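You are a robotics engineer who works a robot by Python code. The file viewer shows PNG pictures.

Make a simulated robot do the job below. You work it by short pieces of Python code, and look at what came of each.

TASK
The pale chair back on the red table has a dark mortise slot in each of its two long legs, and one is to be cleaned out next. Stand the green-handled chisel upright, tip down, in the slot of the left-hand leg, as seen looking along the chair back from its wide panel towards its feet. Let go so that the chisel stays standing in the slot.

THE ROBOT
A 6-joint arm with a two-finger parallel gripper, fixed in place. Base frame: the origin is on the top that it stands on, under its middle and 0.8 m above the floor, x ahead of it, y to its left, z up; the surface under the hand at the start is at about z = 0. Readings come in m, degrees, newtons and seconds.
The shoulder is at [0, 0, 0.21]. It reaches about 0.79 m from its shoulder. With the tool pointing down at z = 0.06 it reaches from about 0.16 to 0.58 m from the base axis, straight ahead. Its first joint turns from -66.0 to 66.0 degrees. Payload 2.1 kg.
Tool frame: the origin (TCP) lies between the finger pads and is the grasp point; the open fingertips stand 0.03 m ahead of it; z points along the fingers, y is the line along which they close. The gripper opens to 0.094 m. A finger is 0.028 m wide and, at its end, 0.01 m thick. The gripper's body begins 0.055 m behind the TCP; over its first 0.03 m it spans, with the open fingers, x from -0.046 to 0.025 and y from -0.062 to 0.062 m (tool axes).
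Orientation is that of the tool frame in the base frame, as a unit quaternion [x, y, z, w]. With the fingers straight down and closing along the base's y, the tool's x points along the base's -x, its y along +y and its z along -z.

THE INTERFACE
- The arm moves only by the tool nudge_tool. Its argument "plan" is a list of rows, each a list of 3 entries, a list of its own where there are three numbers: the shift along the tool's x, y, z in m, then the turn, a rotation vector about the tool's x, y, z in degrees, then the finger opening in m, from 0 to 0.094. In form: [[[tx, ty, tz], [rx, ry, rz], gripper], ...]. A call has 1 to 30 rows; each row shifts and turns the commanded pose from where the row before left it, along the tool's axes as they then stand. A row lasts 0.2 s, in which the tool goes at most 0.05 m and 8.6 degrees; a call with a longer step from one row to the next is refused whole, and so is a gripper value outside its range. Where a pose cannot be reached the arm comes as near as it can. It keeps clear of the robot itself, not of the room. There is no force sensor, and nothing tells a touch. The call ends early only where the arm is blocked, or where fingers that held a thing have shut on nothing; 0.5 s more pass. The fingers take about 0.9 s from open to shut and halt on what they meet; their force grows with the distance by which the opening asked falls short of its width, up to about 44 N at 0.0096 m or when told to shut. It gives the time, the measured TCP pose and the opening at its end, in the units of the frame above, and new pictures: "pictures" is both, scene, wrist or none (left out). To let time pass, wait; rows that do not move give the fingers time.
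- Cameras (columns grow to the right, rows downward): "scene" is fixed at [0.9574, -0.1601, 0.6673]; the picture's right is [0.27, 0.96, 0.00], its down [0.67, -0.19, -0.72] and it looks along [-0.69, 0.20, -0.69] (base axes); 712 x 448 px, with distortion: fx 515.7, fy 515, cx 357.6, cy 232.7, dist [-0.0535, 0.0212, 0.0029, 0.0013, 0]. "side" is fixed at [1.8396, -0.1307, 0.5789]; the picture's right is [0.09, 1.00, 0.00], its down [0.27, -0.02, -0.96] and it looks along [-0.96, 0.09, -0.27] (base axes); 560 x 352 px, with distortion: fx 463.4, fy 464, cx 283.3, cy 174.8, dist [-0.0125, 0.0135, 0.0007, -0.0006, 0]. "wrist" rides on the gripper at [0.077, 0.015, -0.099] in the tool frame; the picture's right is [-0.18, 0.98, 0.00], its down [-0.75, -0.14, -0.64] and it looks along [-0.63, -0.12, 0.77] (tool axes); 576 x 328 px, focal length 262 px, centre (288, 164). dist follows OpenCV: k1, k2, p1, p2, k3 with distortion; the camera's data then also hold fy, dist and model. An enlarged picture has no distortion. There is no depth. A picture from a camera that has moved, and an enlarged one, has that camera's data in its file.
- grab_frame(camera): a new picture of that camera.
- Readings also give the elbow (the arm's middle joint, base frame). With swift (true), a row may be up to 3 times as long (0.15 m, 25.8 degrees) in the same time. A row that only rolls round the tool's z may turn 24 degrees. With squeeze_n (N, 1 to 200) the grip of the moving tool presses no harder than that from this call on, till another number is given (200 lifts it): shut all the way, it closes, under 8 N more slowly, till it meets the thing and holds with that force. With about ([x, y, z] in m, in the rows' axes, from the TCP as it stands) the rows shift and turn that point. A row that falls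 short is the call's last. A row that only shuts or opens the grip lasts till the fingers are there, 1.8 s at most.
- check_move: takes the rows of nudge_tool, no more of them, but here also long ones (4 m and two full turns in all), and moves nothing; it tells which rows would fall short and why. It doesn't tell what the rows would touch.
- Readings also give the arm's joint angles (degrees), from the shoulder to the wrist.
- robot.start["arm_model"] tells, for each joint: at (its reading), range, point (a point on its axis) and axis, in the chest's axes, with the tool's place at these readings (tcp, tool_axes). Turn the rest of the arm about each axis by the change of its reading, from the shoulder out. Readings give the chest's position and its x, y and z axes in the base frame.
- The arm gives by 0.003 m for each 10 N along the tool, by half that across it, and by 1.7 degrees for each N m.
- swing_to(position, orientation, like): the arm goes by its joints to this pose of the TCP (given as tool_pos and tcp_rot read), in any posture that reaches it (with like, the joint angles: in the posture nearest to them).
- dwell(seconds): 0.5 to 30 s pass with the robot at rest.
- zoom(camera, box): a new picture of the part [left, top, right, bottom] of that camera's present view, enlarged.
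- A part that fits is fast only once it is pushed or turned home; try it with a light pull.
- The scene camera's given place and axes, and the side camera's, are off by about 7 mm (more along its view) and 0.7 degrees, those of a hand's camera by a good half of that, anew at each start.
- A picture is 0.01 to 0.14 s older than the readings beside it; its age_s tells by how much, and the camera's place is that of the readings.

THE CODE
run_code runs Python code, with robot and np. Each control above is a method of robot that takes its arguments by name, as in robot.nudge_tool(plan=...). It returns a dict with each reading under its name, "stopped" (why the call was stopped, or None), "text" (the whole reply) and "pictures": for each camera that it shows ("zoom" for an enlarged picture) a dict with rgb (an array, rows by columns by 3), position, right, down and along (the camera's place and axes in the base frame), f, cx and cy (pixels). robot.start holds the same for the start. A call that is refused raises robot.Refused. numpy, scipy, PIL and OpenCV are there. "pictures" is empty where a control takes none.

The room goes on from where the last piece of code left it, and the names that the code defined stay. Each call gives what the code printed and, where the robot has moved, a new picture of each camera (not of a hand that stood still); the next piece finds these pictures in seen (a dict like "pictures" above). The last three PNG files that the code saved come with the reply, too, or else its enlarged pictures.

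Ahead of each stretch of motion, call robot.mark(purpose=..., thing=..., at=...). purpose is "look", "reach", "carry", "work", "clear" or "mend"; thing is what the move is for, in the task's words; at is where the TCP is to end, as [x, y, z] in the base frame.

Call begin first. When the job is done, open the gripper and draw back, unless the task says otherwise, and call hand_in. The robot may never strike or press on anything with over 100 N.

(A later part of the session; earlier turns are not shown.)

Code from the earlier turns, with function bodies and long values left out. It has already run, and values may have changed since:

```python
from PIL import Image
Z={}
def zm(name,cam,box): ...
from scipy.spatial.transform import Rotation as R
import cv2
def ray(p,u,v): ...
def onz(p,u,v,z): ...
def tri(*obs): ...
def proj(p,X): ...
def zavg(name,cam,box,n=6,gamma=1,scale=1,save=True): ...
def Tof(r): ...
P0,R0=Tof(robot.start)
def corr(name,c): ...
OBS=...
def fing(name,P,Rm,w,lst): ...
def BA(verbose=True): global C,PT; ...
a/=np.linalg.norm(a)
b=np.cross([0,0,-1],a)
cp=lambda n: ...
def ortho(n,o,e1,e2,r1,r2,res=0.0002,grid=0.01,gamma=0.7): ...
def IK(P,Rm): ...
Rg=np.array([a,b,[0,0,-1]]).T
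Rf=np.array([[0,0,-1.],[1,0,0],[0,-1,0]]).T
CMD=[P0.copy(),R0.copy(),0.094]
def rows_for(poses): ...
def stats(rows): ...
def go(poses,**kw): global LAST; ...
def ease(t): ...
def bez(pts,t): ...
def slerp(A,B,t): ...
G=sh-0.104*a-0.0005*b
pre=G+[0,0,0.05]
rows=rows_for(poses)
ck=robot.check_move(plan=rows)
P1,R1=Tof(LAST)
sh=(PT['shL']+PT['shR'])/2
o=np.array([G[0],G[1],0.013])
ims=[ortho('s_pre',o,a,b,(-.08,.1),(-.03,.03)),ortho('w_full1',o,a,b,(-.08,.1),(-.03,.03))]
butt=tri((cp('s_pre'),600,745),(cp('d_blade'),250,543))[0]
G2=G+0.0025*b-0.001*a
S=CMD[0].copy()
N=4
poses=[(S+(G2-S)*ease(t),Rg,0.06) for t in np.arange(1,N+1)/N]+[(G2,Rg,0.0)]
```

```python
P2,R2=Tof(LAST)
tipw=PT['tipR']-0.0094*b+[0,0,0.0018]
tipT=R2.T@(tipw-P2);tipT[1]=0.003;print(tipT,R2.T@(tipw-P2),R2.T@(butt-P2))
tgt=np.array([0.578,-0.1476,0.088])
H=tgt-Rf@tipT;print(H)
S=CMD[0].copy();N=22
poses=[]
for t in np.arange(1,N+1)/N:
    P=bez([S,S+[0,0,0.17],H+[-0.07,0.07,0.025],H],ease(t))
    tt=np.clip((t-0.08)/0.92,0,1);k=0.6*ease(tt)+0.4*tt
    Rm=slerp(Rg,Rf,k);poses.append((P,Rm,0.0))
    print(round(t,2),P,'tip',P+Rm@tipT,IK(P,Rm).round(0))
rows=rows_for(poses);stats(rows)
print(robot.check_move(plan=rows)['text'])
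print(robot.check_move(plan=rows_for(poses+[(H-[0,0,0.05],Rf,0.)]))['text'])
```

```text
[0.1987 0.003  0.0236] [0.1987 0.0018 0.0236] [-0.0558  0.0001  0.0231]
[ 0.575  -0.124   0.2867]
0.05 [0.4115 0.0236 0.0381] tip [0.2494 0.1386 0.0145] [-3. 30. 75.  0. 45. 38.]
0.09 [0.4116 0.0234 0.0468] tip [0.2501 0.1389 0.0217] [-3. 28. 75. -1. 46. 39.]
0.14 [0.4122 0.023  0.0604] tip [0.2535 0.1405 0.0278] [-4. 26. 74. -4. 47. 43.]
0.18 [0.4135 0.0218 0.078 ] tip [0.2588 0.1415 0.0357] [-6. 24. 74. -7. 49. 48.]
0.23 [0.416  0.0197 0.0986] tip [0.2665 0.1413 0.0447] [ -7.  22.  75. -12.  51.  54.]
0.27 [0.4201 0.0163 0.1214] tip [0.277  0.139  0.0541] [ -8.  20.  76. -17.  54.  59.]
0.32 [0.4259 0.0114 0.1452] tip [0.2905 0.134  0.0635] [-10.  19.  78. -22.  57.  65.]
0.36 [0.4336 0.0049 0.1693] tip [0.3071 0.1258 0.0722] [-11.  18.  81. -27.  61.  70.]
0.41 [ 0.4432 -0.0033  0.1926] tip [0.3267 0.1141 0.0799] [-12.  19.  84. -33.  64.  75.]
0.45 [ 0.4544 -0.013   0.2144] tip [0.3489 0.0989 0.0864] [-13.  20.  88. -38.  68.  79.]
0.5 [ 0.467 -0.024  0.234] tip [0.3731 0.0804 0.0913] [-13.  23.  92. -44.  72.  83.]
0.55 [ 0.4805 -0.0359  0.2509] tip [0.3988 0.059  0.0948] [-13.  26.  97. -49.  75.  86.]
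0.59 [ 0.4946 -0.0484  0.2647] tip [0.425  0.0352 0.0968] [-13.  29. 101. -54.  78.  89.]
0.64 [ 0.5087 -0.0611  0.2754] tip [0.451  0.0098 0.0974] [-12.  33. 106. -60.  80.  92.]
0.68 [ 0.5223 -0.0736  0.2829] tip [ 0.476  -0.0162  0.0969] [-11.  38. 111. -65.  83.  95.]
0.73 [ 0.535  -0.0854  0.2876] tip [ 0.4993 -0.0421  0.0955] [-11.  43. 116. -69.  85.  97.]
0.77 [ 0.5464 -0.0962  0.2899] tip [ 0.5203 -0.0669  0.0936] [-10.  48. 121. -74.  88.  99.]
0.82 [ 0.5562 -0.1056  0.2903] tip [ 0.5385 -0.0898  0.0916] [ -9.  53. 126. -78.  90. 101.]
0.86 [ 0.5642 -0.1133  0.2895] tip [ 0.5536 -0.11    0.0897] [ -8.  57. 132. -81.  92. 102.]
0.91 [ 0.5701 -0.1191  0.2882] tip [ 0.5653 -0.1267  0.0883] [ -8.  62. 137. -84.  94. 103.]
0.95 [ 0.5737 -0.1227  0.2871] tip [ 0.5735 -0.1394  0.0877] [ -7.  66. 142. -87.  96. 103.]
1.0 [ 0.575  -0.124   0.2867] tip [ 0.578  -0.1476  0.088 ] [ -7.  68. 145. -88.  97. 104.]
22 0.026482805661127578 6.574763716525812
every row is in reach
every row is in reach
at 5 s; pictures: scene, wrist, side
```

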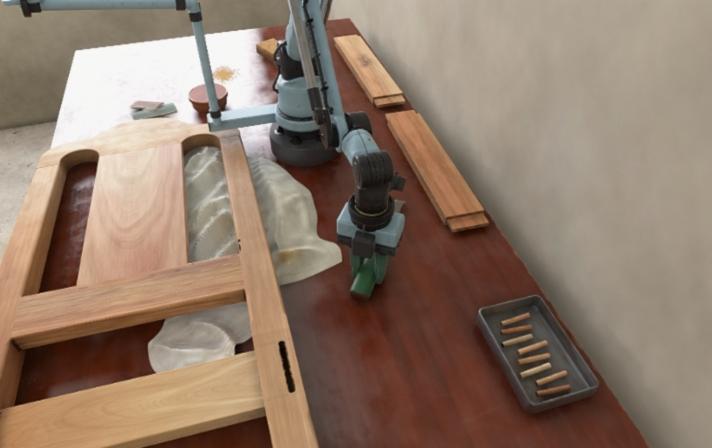

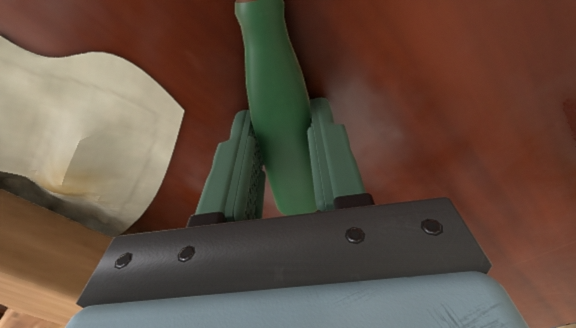

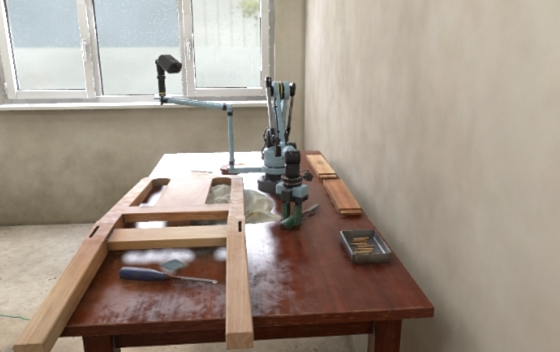

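```python
tgt=np.array([0.578,-0.1476,0.093])
H=tgt-Rf@tipT
poses=[]
for t in np.arange(1,N+1)/N:
    P=bez([S,S+[0,0,0.18],H+[-0.06,0.05,0.035],H],ease(t))
    tt=np.clip((t-0.08)/0.92,0,1);k=0.75*ease(tt)+0.25*tt
    poses.append((P,slerp(Rg,Rf,k),0.0))
stats(rows_for(poses))
robot.mark(purpose='carry',thing='green-handled chisel',at=H.tolist())
go(poses)
zavg('w_h','wrist',[150,0,450,220],n=2,scale=2,save=False)
zavg('s_h','scene',[235,300,335,400],n=2,scale=2,gamma=.7)
zavg('d_h','side',[205,190,275,240],n=2,scale=2,gamma=.8)
zavg('d_h2','side',[190,120,320,240],n=2,scale=2.5,gamma=.8)
```

```text
22 0.028074593084705817 6.952127564467067
t: 9.4
tool_pos: [0.5759, -0.1258, 0.2916]
tcp_rot: [-0.499, -0.499, 0.501, -0.5]
width: 0.0292
joint angles: [-7.0, 67.1, 0.0, 93.7, -90.2, 97.0, 89.9]
elbow: [0.2303, 0.0277, 0.3067]
joints allow a turn about the tool's z of: [80.0, -260.0]
chest position: [-0.0001, -0.0005, 0.2099]
chest axes: [[1.0, 0.0, 0.0], [0.0, 1.0, 0.0], [0.0, 0.0, 1.0]]
err [ 0.0009 -0.0018 -0.0001] [-0.172   0.0573 -0.0573]
w_h (656, 1152, 3) 779.8 540.7 489.5
s_h (898, 1424, 3) 4583.4 1361.9 -598.7
d_h (700, 1120, 3) 6501.0 1167.3 -212.9
d_h2 (875, 1400, 3) 3382.75 907.0 400.5
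at 9 s; pictures: scene, wrist, side, s_h.png, d_h.png, d_h2.png
```

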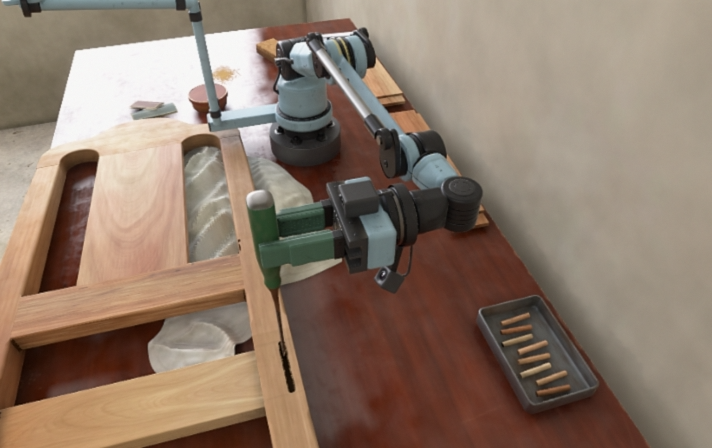

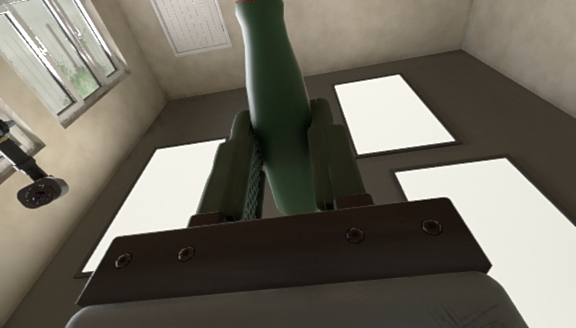

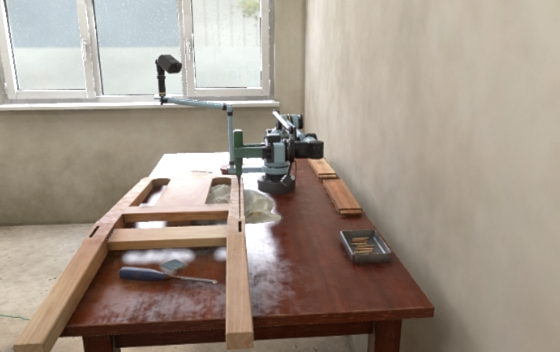

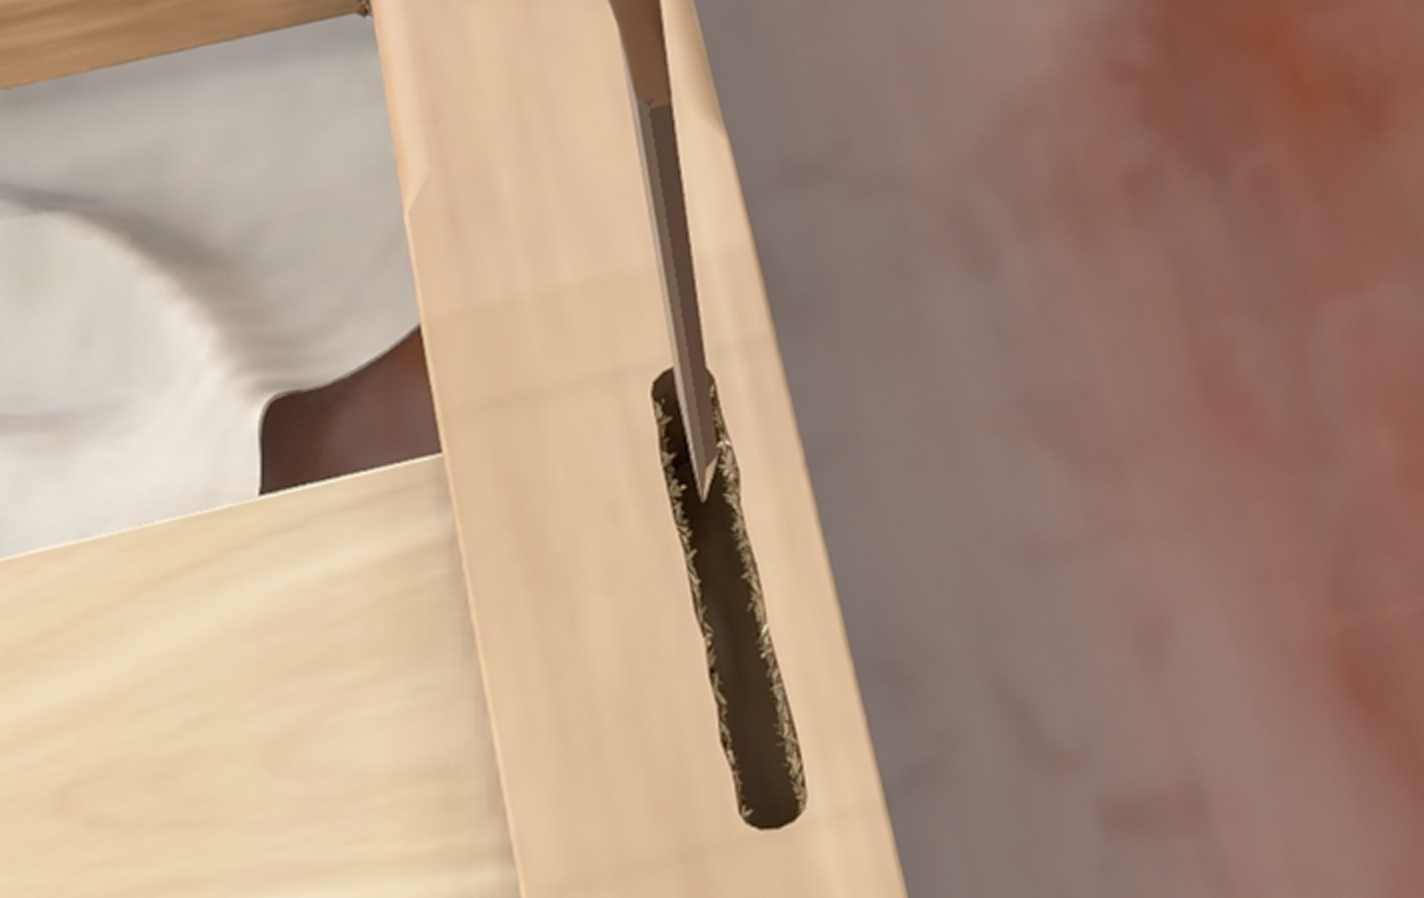

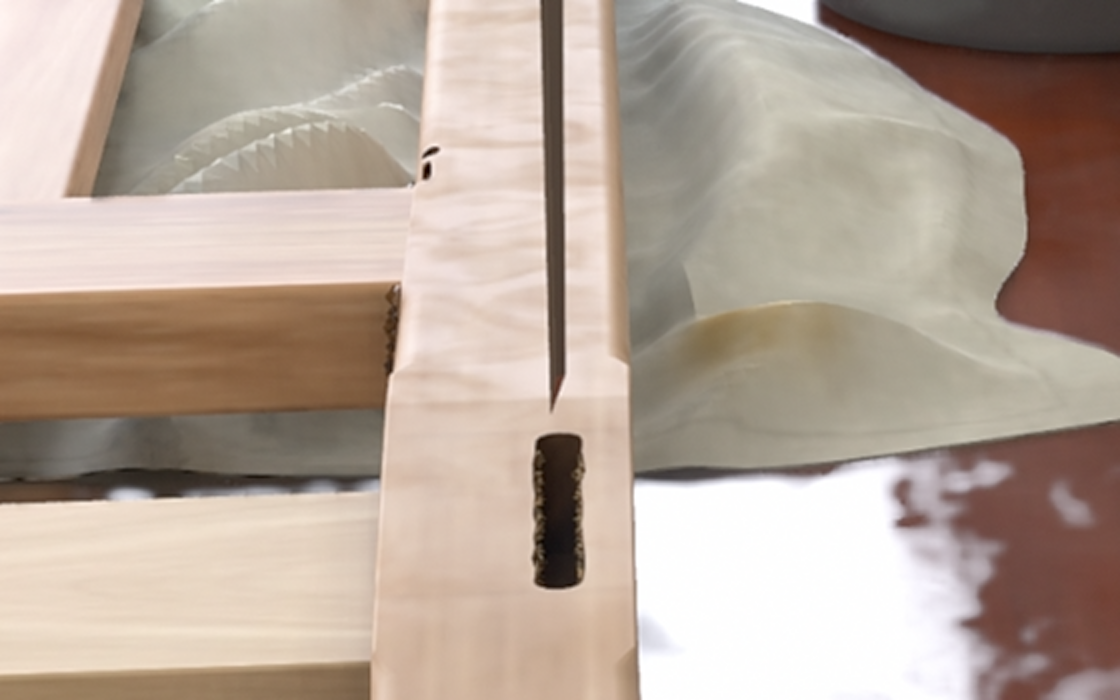

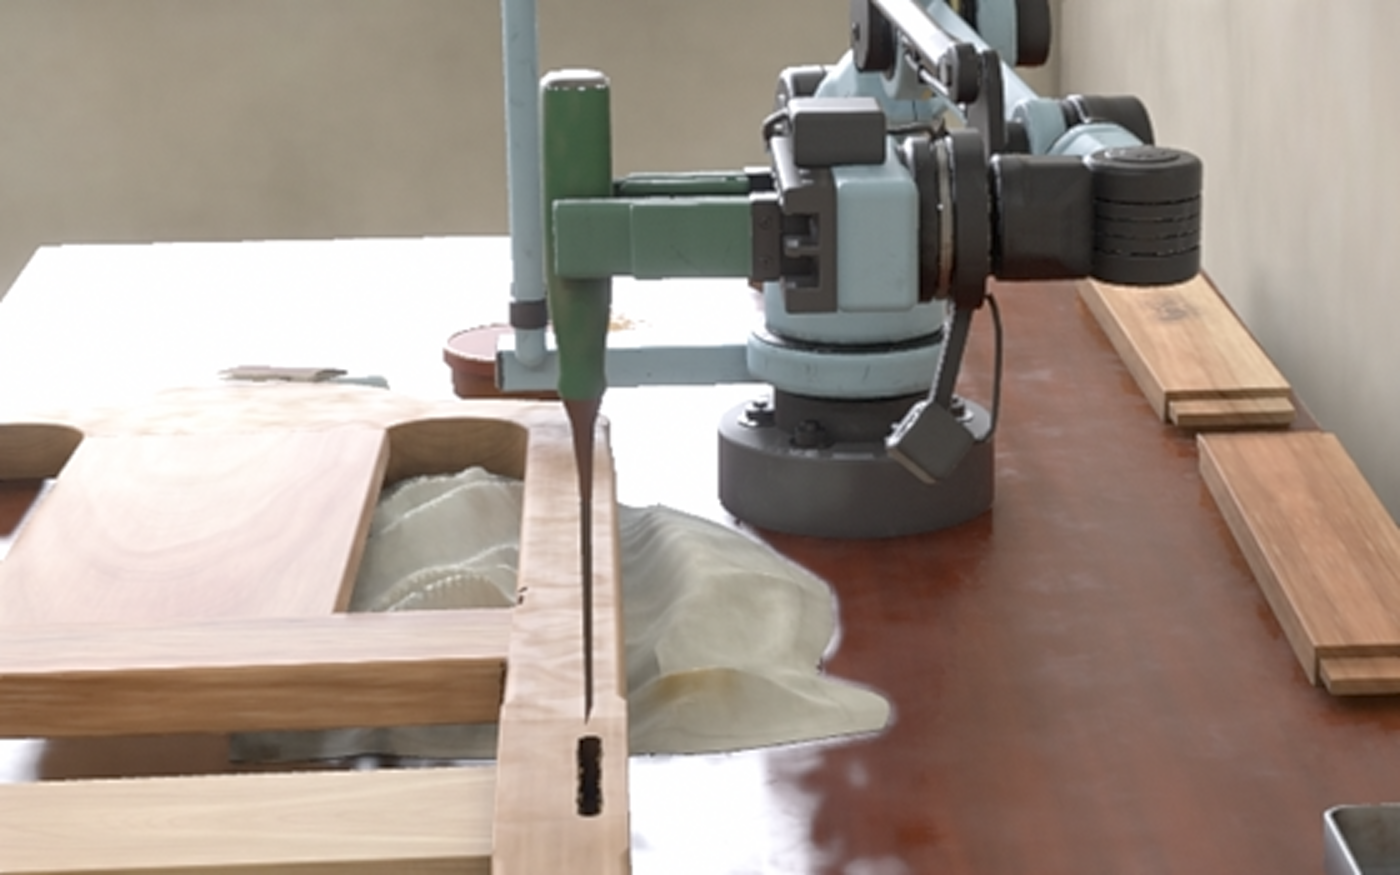

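```python
P3,R3=Tof(LAST)
tc=tri((cp('s_h'),703,502),(cp('d_h'),551.5,413));print('tip corner',tc,'pred',P3+R3@(tipT+[0,0.0094,0.0018]))
def onx(p,u,v,x):
    o,d=ray(p,u,v); return o+d*(x-o[0])/d[0]
x=tc[0][0]
for u,v in [(540.5,5),(563,5),(550,365),(566,365)]: print(onx(cp('d_h'),u,v,x))
for u,v in [(647,105),(672,105),(698,470),(717,457)]: print('s',onx(cp('s_h'),u,v,x))
print('butt',onx(cp('d_h2'),575,78,0.576))
print('slot',onx(cp('d_h'),559,433,0.55),onx(cp('d_h'),559,588,0.6286),onx(cp('d_h'),534,490,0.58),onx(cp('d_h'),584,490,0.58))
zavg('s_h2','scene',[225,180,345,300],n=2,scale=2,gamma=.7)
Image.fromarray(ortho('s_slot2',np.array([0.58,-0.1476,0.0723]),np.array([1.,0,0]),np.array([0,-1.,0]),(-.05,.06),(-.02,.02),res=0.0001)).save('o2.png')
```

```text
tip corner (array([ 0.587 , -0.1487,  0.0921]), [0.0002, 0.0002]) pred [ 0.5881 -0.1518  0.093 ]
[ 0.587  -0.1482  0.1797]
[ 0.587  -0.1437  0.1796]
[ 0.587  -0.1485  0.1026]
[ 0.587  -0.1452  0.1025]
s [ 0.587  -0.1473  0.1857]
s [ 0.587  -0.1441  0.1845]
s [ 0.587  -0.1488  0.1004]
s [ 0.587  -0.1459  0.1025]
butt [ 0.576  -0.1457  0.3481]
slot [ 0.55   -0.1476  0.0732] [ 0.6286 -0.1474  0.0709] [ 0.58   -0.1526  0.0726] [ 0.58   -0.1423  0.0722]
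s_h2 (898, 1424, 3) 3837.2 1255.5 395.5
at 9 s; pictures: s_h2.png, o2.png
```

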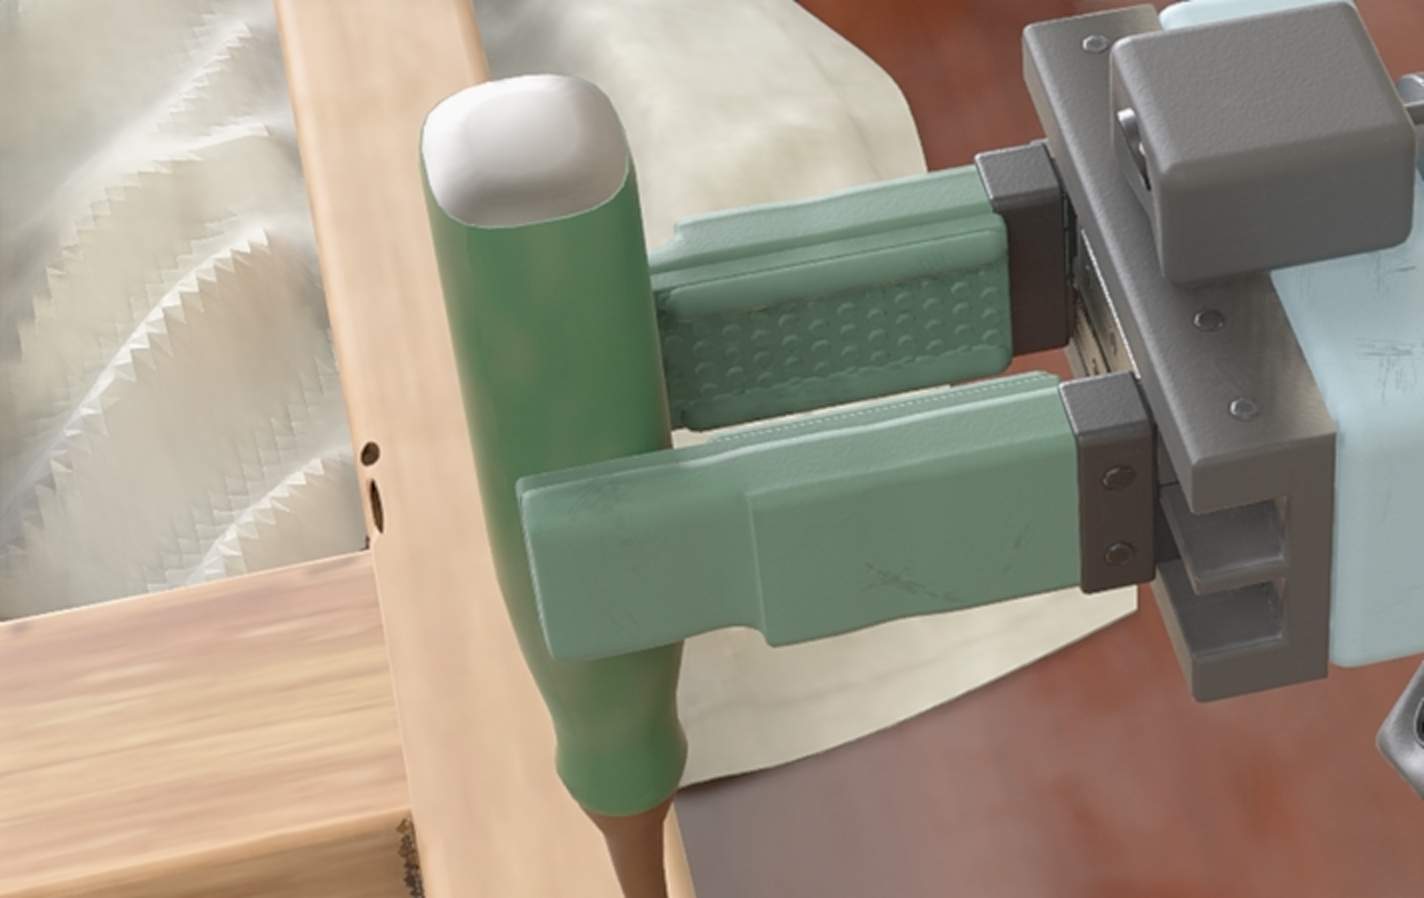

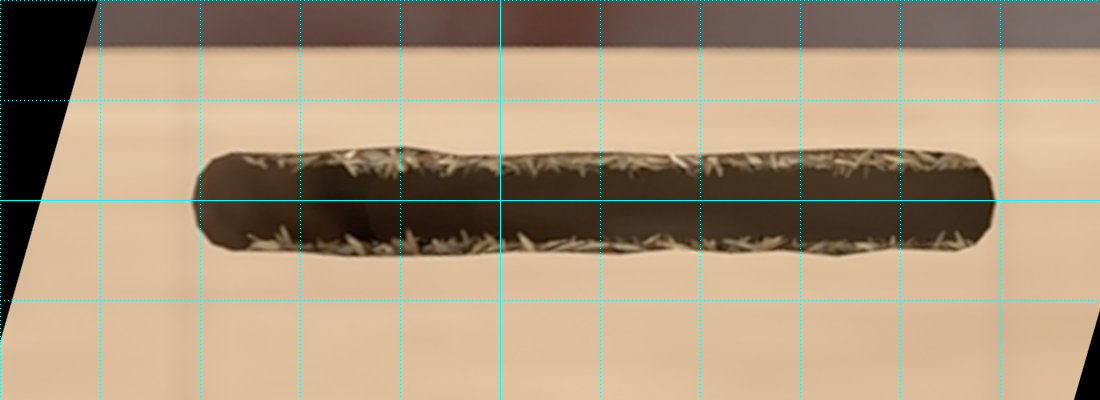

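```python
S=CMD[0].copy();E=S+[0,-0.0003,-0.043];N=8
poses=[(S+(E-S)*ease(t),Rf,0.0) for t in np.arange(1,N+1)/N]
robot.mark(purpose='carry',thing='green-handled chisel into the slot of the left-hand leg',at=(E-[0,0,0.005]).tolist())
go(poses)
zavg('w_i','wrist',[150,0,450,220],n=2,scale=2,save=False)
zavg('s_i','scene',[235,300,335,400],n=2,scale=2,gamma=.55)
zavg('d_i','side',[205,190,275,240],n=2,scale=2,gamma=.6)
zavg('d_i2','side',[190,120,320,240],n=2,scale=2.5,gamma=.8)
```

```text
t: 11.5
tool_pos: [0.5755, -0.1257, 0.2494]
tcp_rot: [-0.499, -0.5, 0.501, -0.5]
width: 0.0292
joint angles: [-6.9, 69.4, 0.0, 101.4, -90.1, 96.9, 89.9]
elbow: [0.2348, 0.0303, 0.2983]
joints allow a turn about the tool's z of: [80.0, -260.0]
chest position: [-0.0001, -0.0005, 0.2099]
chest axes: [[1.0, 0.0, 0.0], [0.0, 1.0, 0.0], [0.0, 0.0, 1.0]]
err [ 0.0005 -0.0014  0.0007] [-0.1146  0.1146 -0.    ]
w_i (656, 1152, 3) 779.8 540.7 489.5
s_i (898, 1424, 3) 4583.4 1361.9 -598.7
d_i (700, 1120, 3) 6501.0 1167.3 -212.9
d_i2 (875, 1400, 3) 3382.75 907.0 400.5
at 12 s; pictures: scene, wrist, side, s_i.png, d_i.png, d_i2.png
```

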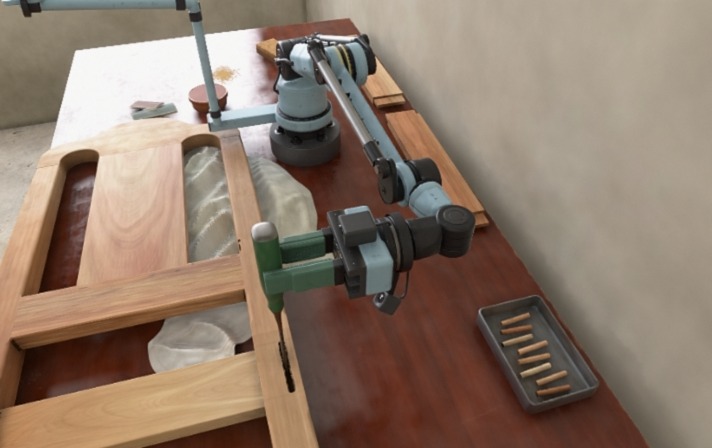

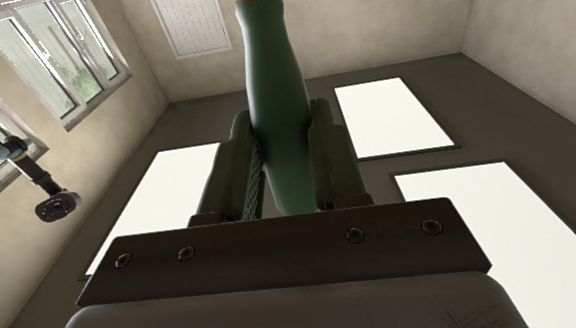

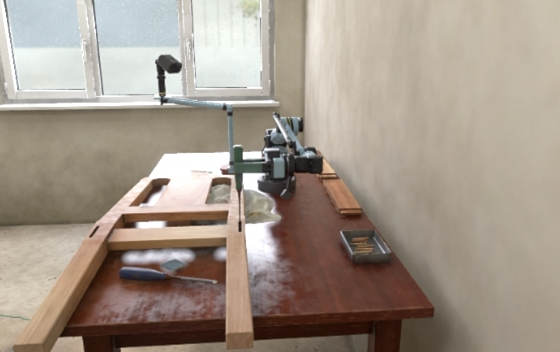

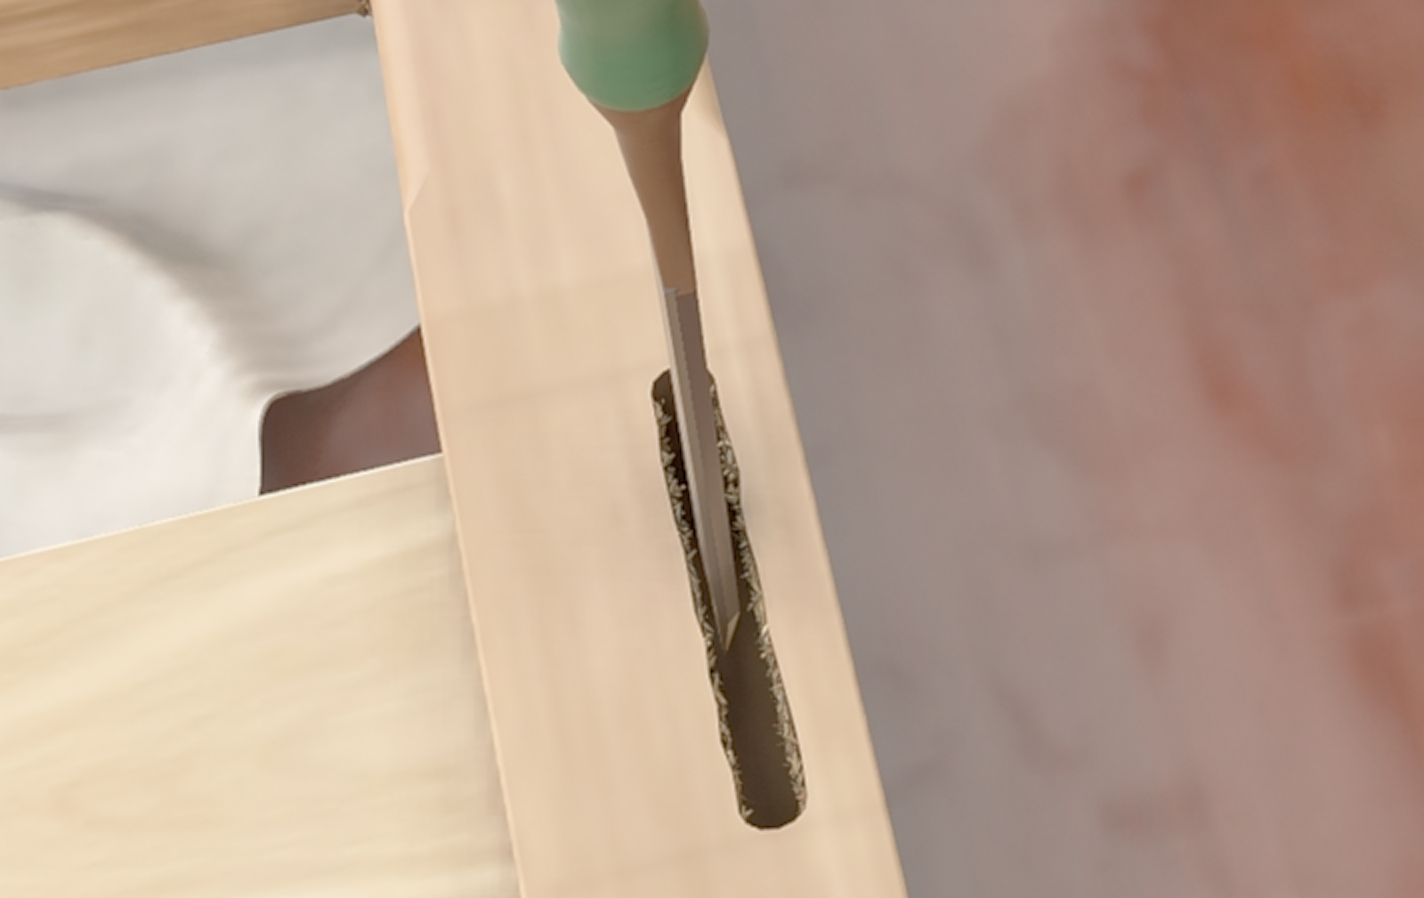

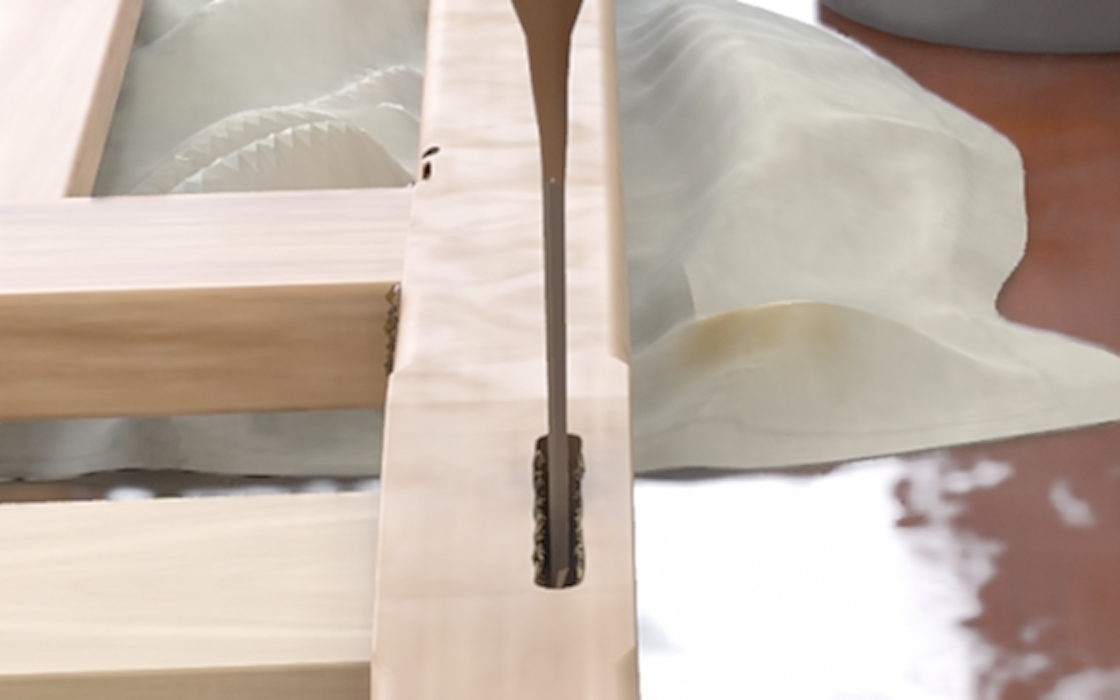

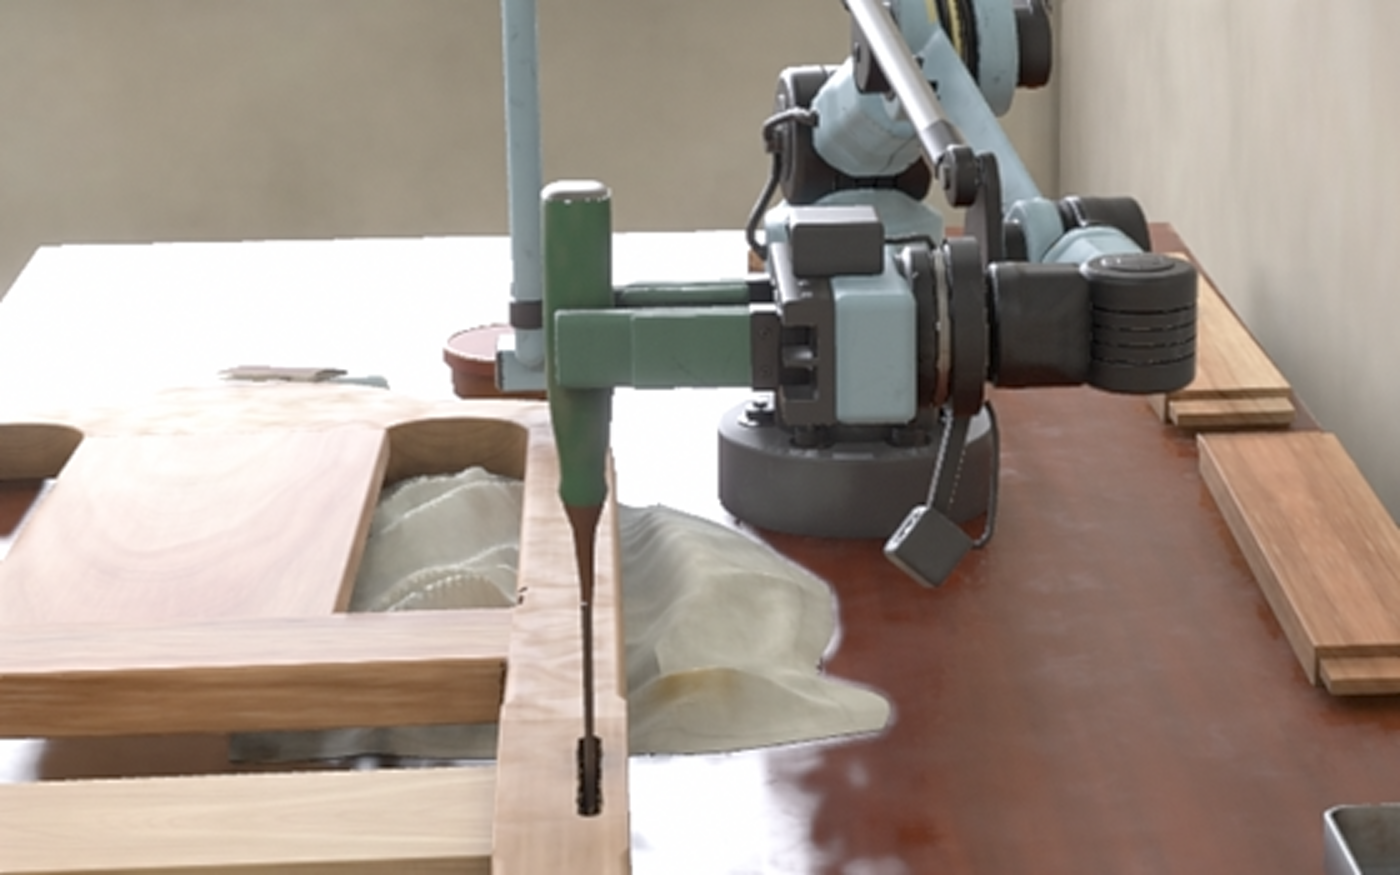

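```python
print('tip',onx(cp('s_i'),726,655,0.5865))
print('shoulder',onx(cp('s_h'),672,105,0.586),onx(cp('s_i'),696,292,0.586))
print('tri shoulder',tri((cp('s_i'),674,291),(cp('d_i'),553,180)))
def shift(n1,n2,box):
    l,t,r_,b_=box;A=Z[n1]['rgb'][t:b_,l:r_].astype(np.float32);B=Z[n2]['rgb'].astype(np.float32)
    m=cv2.matchTemplate(B,A,cv2.TM_CCOEFF_NORMED);_,mx,_,(u,v)=cv2.minMaxLoc(m)
    q=lambda a,b,c:0.5*(a-c)/(a-2*b+c)
    du=q(*m[v,u-1:u+2]) if 0<u<m.shape[1]-1 else 0;dv=q(*m[v-1:v+2,u]) if 0<v<m.shape[0]-1 else 0
    return np.array([u+du-l,v+dv-t,mx])
s1=shift('d_h2','d_i2',(545,66,608,120));print(s1,onx(cp('d_h2'),575,88,0.588),onx(cp('d_h2'),575+s1[0],88+s1[1],0.588))
s1=shift('d_h2','d_i2',(560,195,830,280));print(s1,onx(cp('d_h2'),700,240,0.6),onx(cp('d_h2'),700+s1[0],240+s1[1],0.6))
Image.fromarray(np.hstack([(255*(Z[n]['rgb'][:,300:750]/255)**.6).astype(np.uint8) for n in ('w_gr','w_h','w_i')])).save('o.png')
```

```text
tip [ 0.5865 -0.1494  0.0494]
shoulder [ 0.586  -0.144   0.1833] [ 0.586  -0.1449  0.1414]
tri shoulder (array([ 0.5853, -0.1473,  0.1418]), [0.0005, 0.0005])
[  0.9506 111.6794   0.9786] [ 0.588  -0.1457  0.3465] [ 0.588  -0.1465  0.304 ]
[  0.2591 110.4816   0.9489] [ 0.6    -0.1005  0.2901] [ 0.6    -0.1012  0.2473]
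at 12 s; pictures: o.png
```

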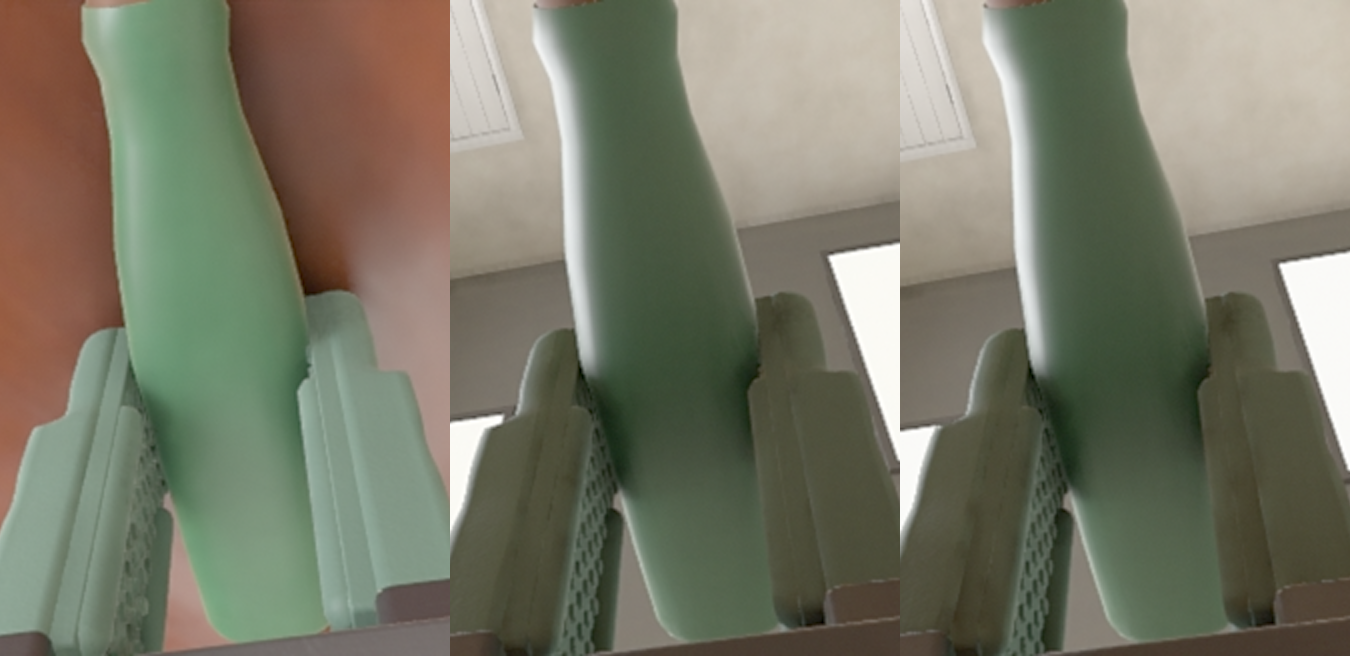

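```python
S=CMD[0].copy();E=S+[0,0.0003,-0.0065];N=4
poses=[(S+(E-S)*ease(t),Rf,0.0) for t in np.arange(1,N+1)/N]
robot.mark(purpose='work',thing='green-handled chisel, pressed home in the slot',at=E.tolist())
go(poses)
def look(k):
    zavg('w_'+k,'wrist',[150,0,450,220],n=2,scale=2,save=False)
    zavg('s_'+k,'scene',[235,300,335,400],n=2,scale=2,gamma=.55)
    zavg('d_'+k,'side',[205,190,275,240],n=2,scale=2,gamma=.6)
    zavg('d_'+k+'2','side',[190,120,320,240],n=2,scale=2.5,gamma=.8,save=False)
look('j')
print('butt mm',shift('d_i2','d_j2',(545,176,608,230))*[.381,.381,1])
print('finger mm',shift('d_i2','d_j2',(560,305,830,390))*[.385,.385,1])
print('wrist mm',shift('d_i2','d_j2',(1000,265,1190,380))*[.385,.385,1])
print('ferrule mm',shift('s_i','s_j',(590,60,690,150))*[.2,.21,1])
print('slot',shift('s_h','s_j',(720,740,820,850)),shift('d_h','d_j',(200,250,420,430)))
Image.fromarray(np.hstack([(255*(Z[n]['rgb'][:,300:750]/255)**.6).astype(np.uint8) for n in ('w_h','w_i','w_j')])).save('o.png')
```

```text
t: 12.5
tool_pos: [0.5754, -0.1247, 0.2453]
tcp_rot: [-0.499, -0.5, 0.501, -0.501]
width: 0.0292
joint angles: [-7.0, 70.1, 0.0, 101.9, -90.3, 97.0, 89.8]
elbow: [0.2347, 0.0287, 0.2915]
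joints allow a turn about the tool's z of: [80.0, -260.0]
chest position: [-0.0001, -0.0005, 0.2099]
chest axes: [[1.0, 0.0, 0.0001], [0.0, 1.0, 0.0], [-0.0001, 0.0, 1.0]]
err [ 0.0004 -0.0007  0.0031] [-0.1718  0.0573  0.0573]
w_j (656, 1152, 3) 779.8 540.7 489.5
s_j (898, 1424, 3) 4583.4 1361.9 -598.7
d_j (700, 1120, 3) 6501.0 1167.3 -212.9
d_j2 (875, 1400, 3) 3382.75 907.0 400.5
butt mm [1.5674 3.9265 0.9877]
finger mm [1.2385 4.1726 0.9559]
wrist mm [1.299  4.4358 0.9869]
ferrule mm [2.3226 3.8451 0.9962]
slot [ 0.0022 -0.0188  0.9996] [-0.0062  0.0027  0.9999]
at 13 s; pictures: scene, wrist, side, s_j.png, d_j.png, o.png
```

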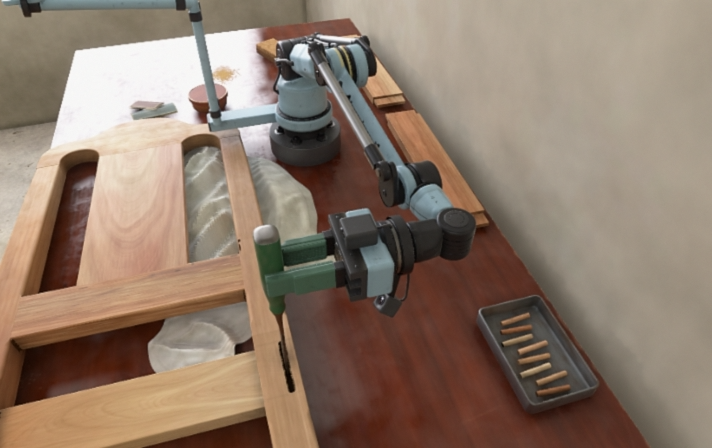

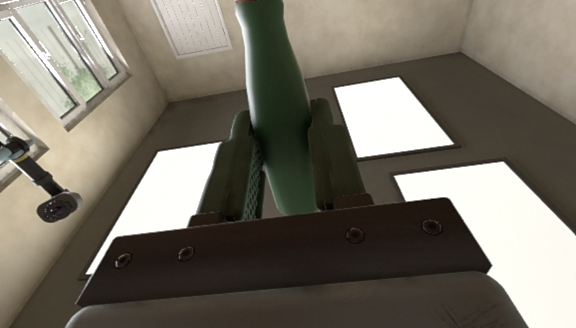

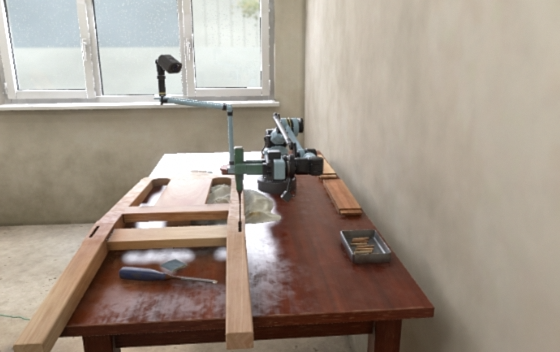

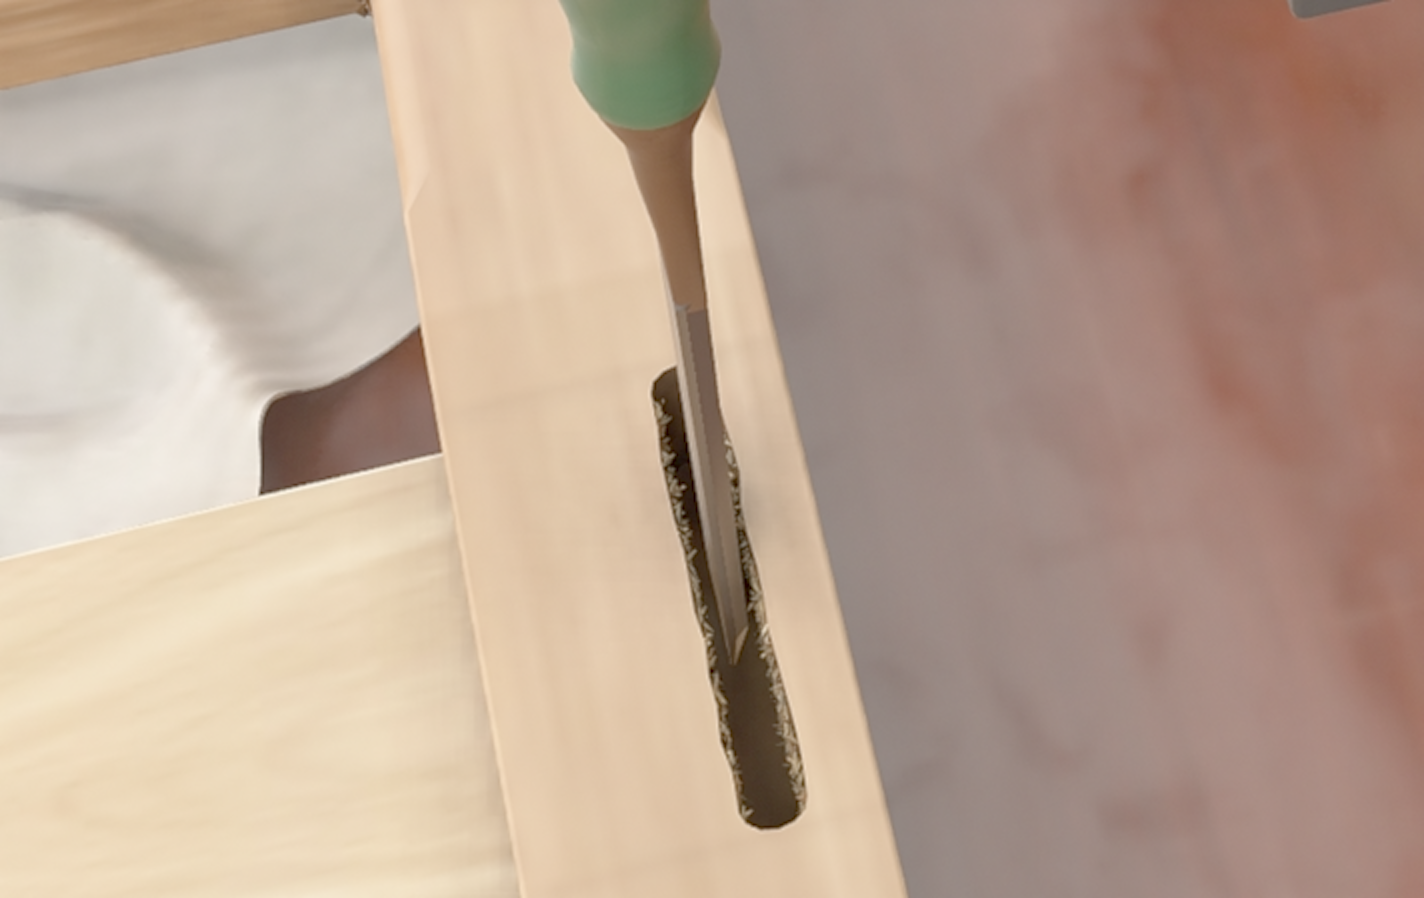

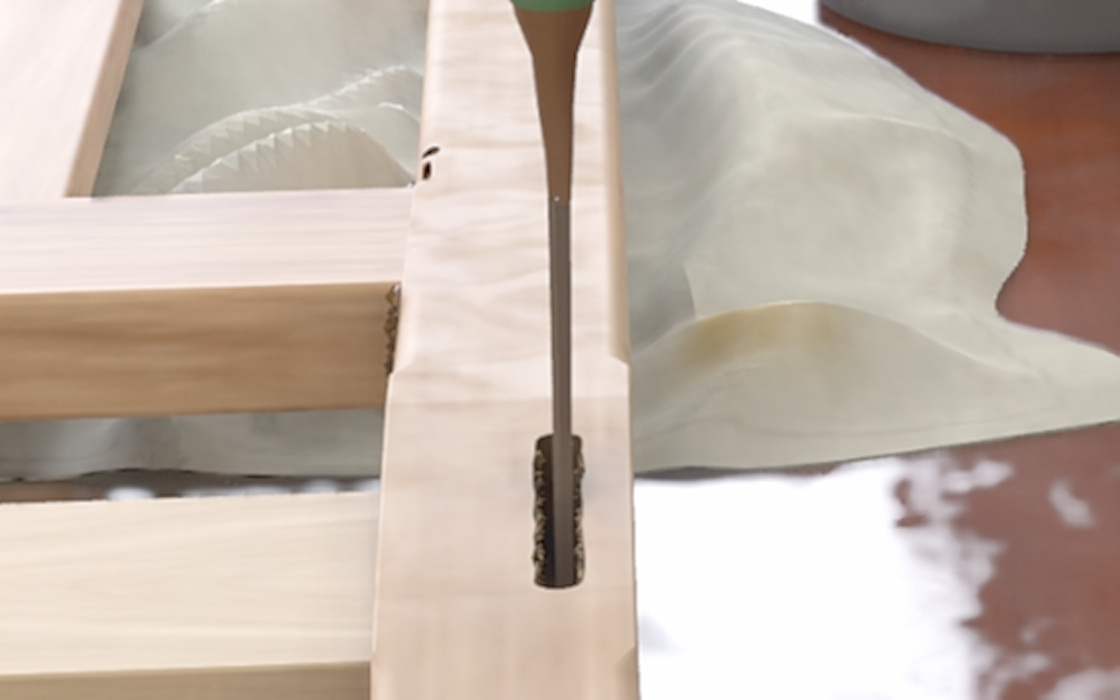

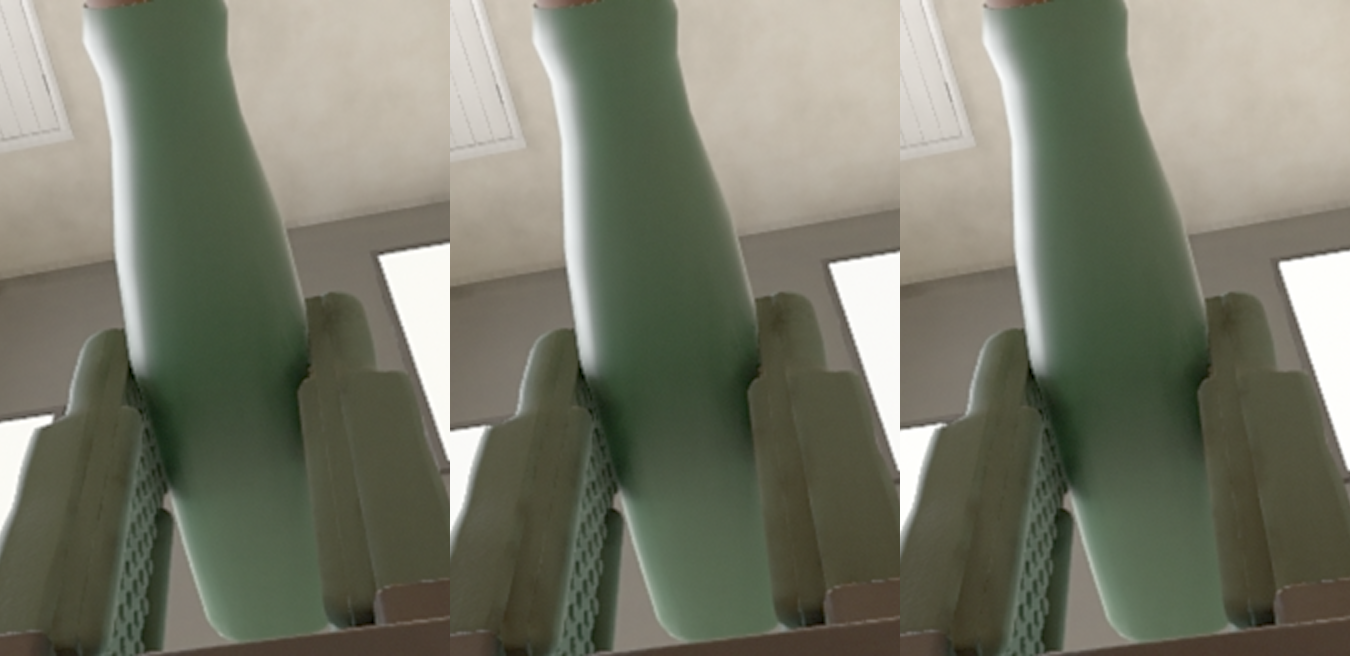

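```python
S=CMD[0].copy();E=S+[0,0,0.0015]
poses=[(S+[0,0,0.001],Rf,0.024),(E,Rf,0.029),(E,Rf,0.033),(E,Rf,0.037),(E,Rf,0.042),(E,Rf,0.047)]
robot.mark(purpose='clear',thing='green-handled chisel',at=E.tolist())
go(poses)
zavg('w_k','wrist',[150,0,450,220],n=2,scale=2,gamma=.6)
zavg('s_k','scene',[215,210,355,400],n=2,scale=2,gamma=.7)
zavg('d_k2','side',[190,120,320,240],n=2,scale=2.5,gamma=.8)
print('butt mm',shift('d_j2','d_k2',(548,186,612,240))*[.381,.381,1])
```

```text
t: 14.2
tool_pos: [0.5745, -0.1248, 0.2436]
tcp_rot: [-0.499, -0.5, 0.501, -0.5]
width: 0.0475
joint angles: [-7.0, 69.9, 0.0, 102.1, -90.1, 96.9, 89.9]
elbow: [0.2336, 0.0323, 0.2945]
joints allow a turn about the tool's z of: [80.0, -260.0]
chest position: [-0.0001, -0.0005, 0.2099]
chest axes: [[1.0, 0.0, 0.0], [0.0, 1.0, 0.0], [0.0, 0.0, 1.0]]
err [-0.0005 -0.0008 -0.0001] [-0.1146  0.1146 -0.    ]
w_k (656, 1152, 3) 779.8 540.7 489.5
s_k (898, 1424, 3) 2417.6 1055.7 107.9
d_k2 (875, 1400, 3) 3382.75 907.0 400.5
butt mm [48.6221  4.274   0.9073]
at 14 s; pictures: scene, wrist, side, w_k.png, s_k.png, d_k2.png
```

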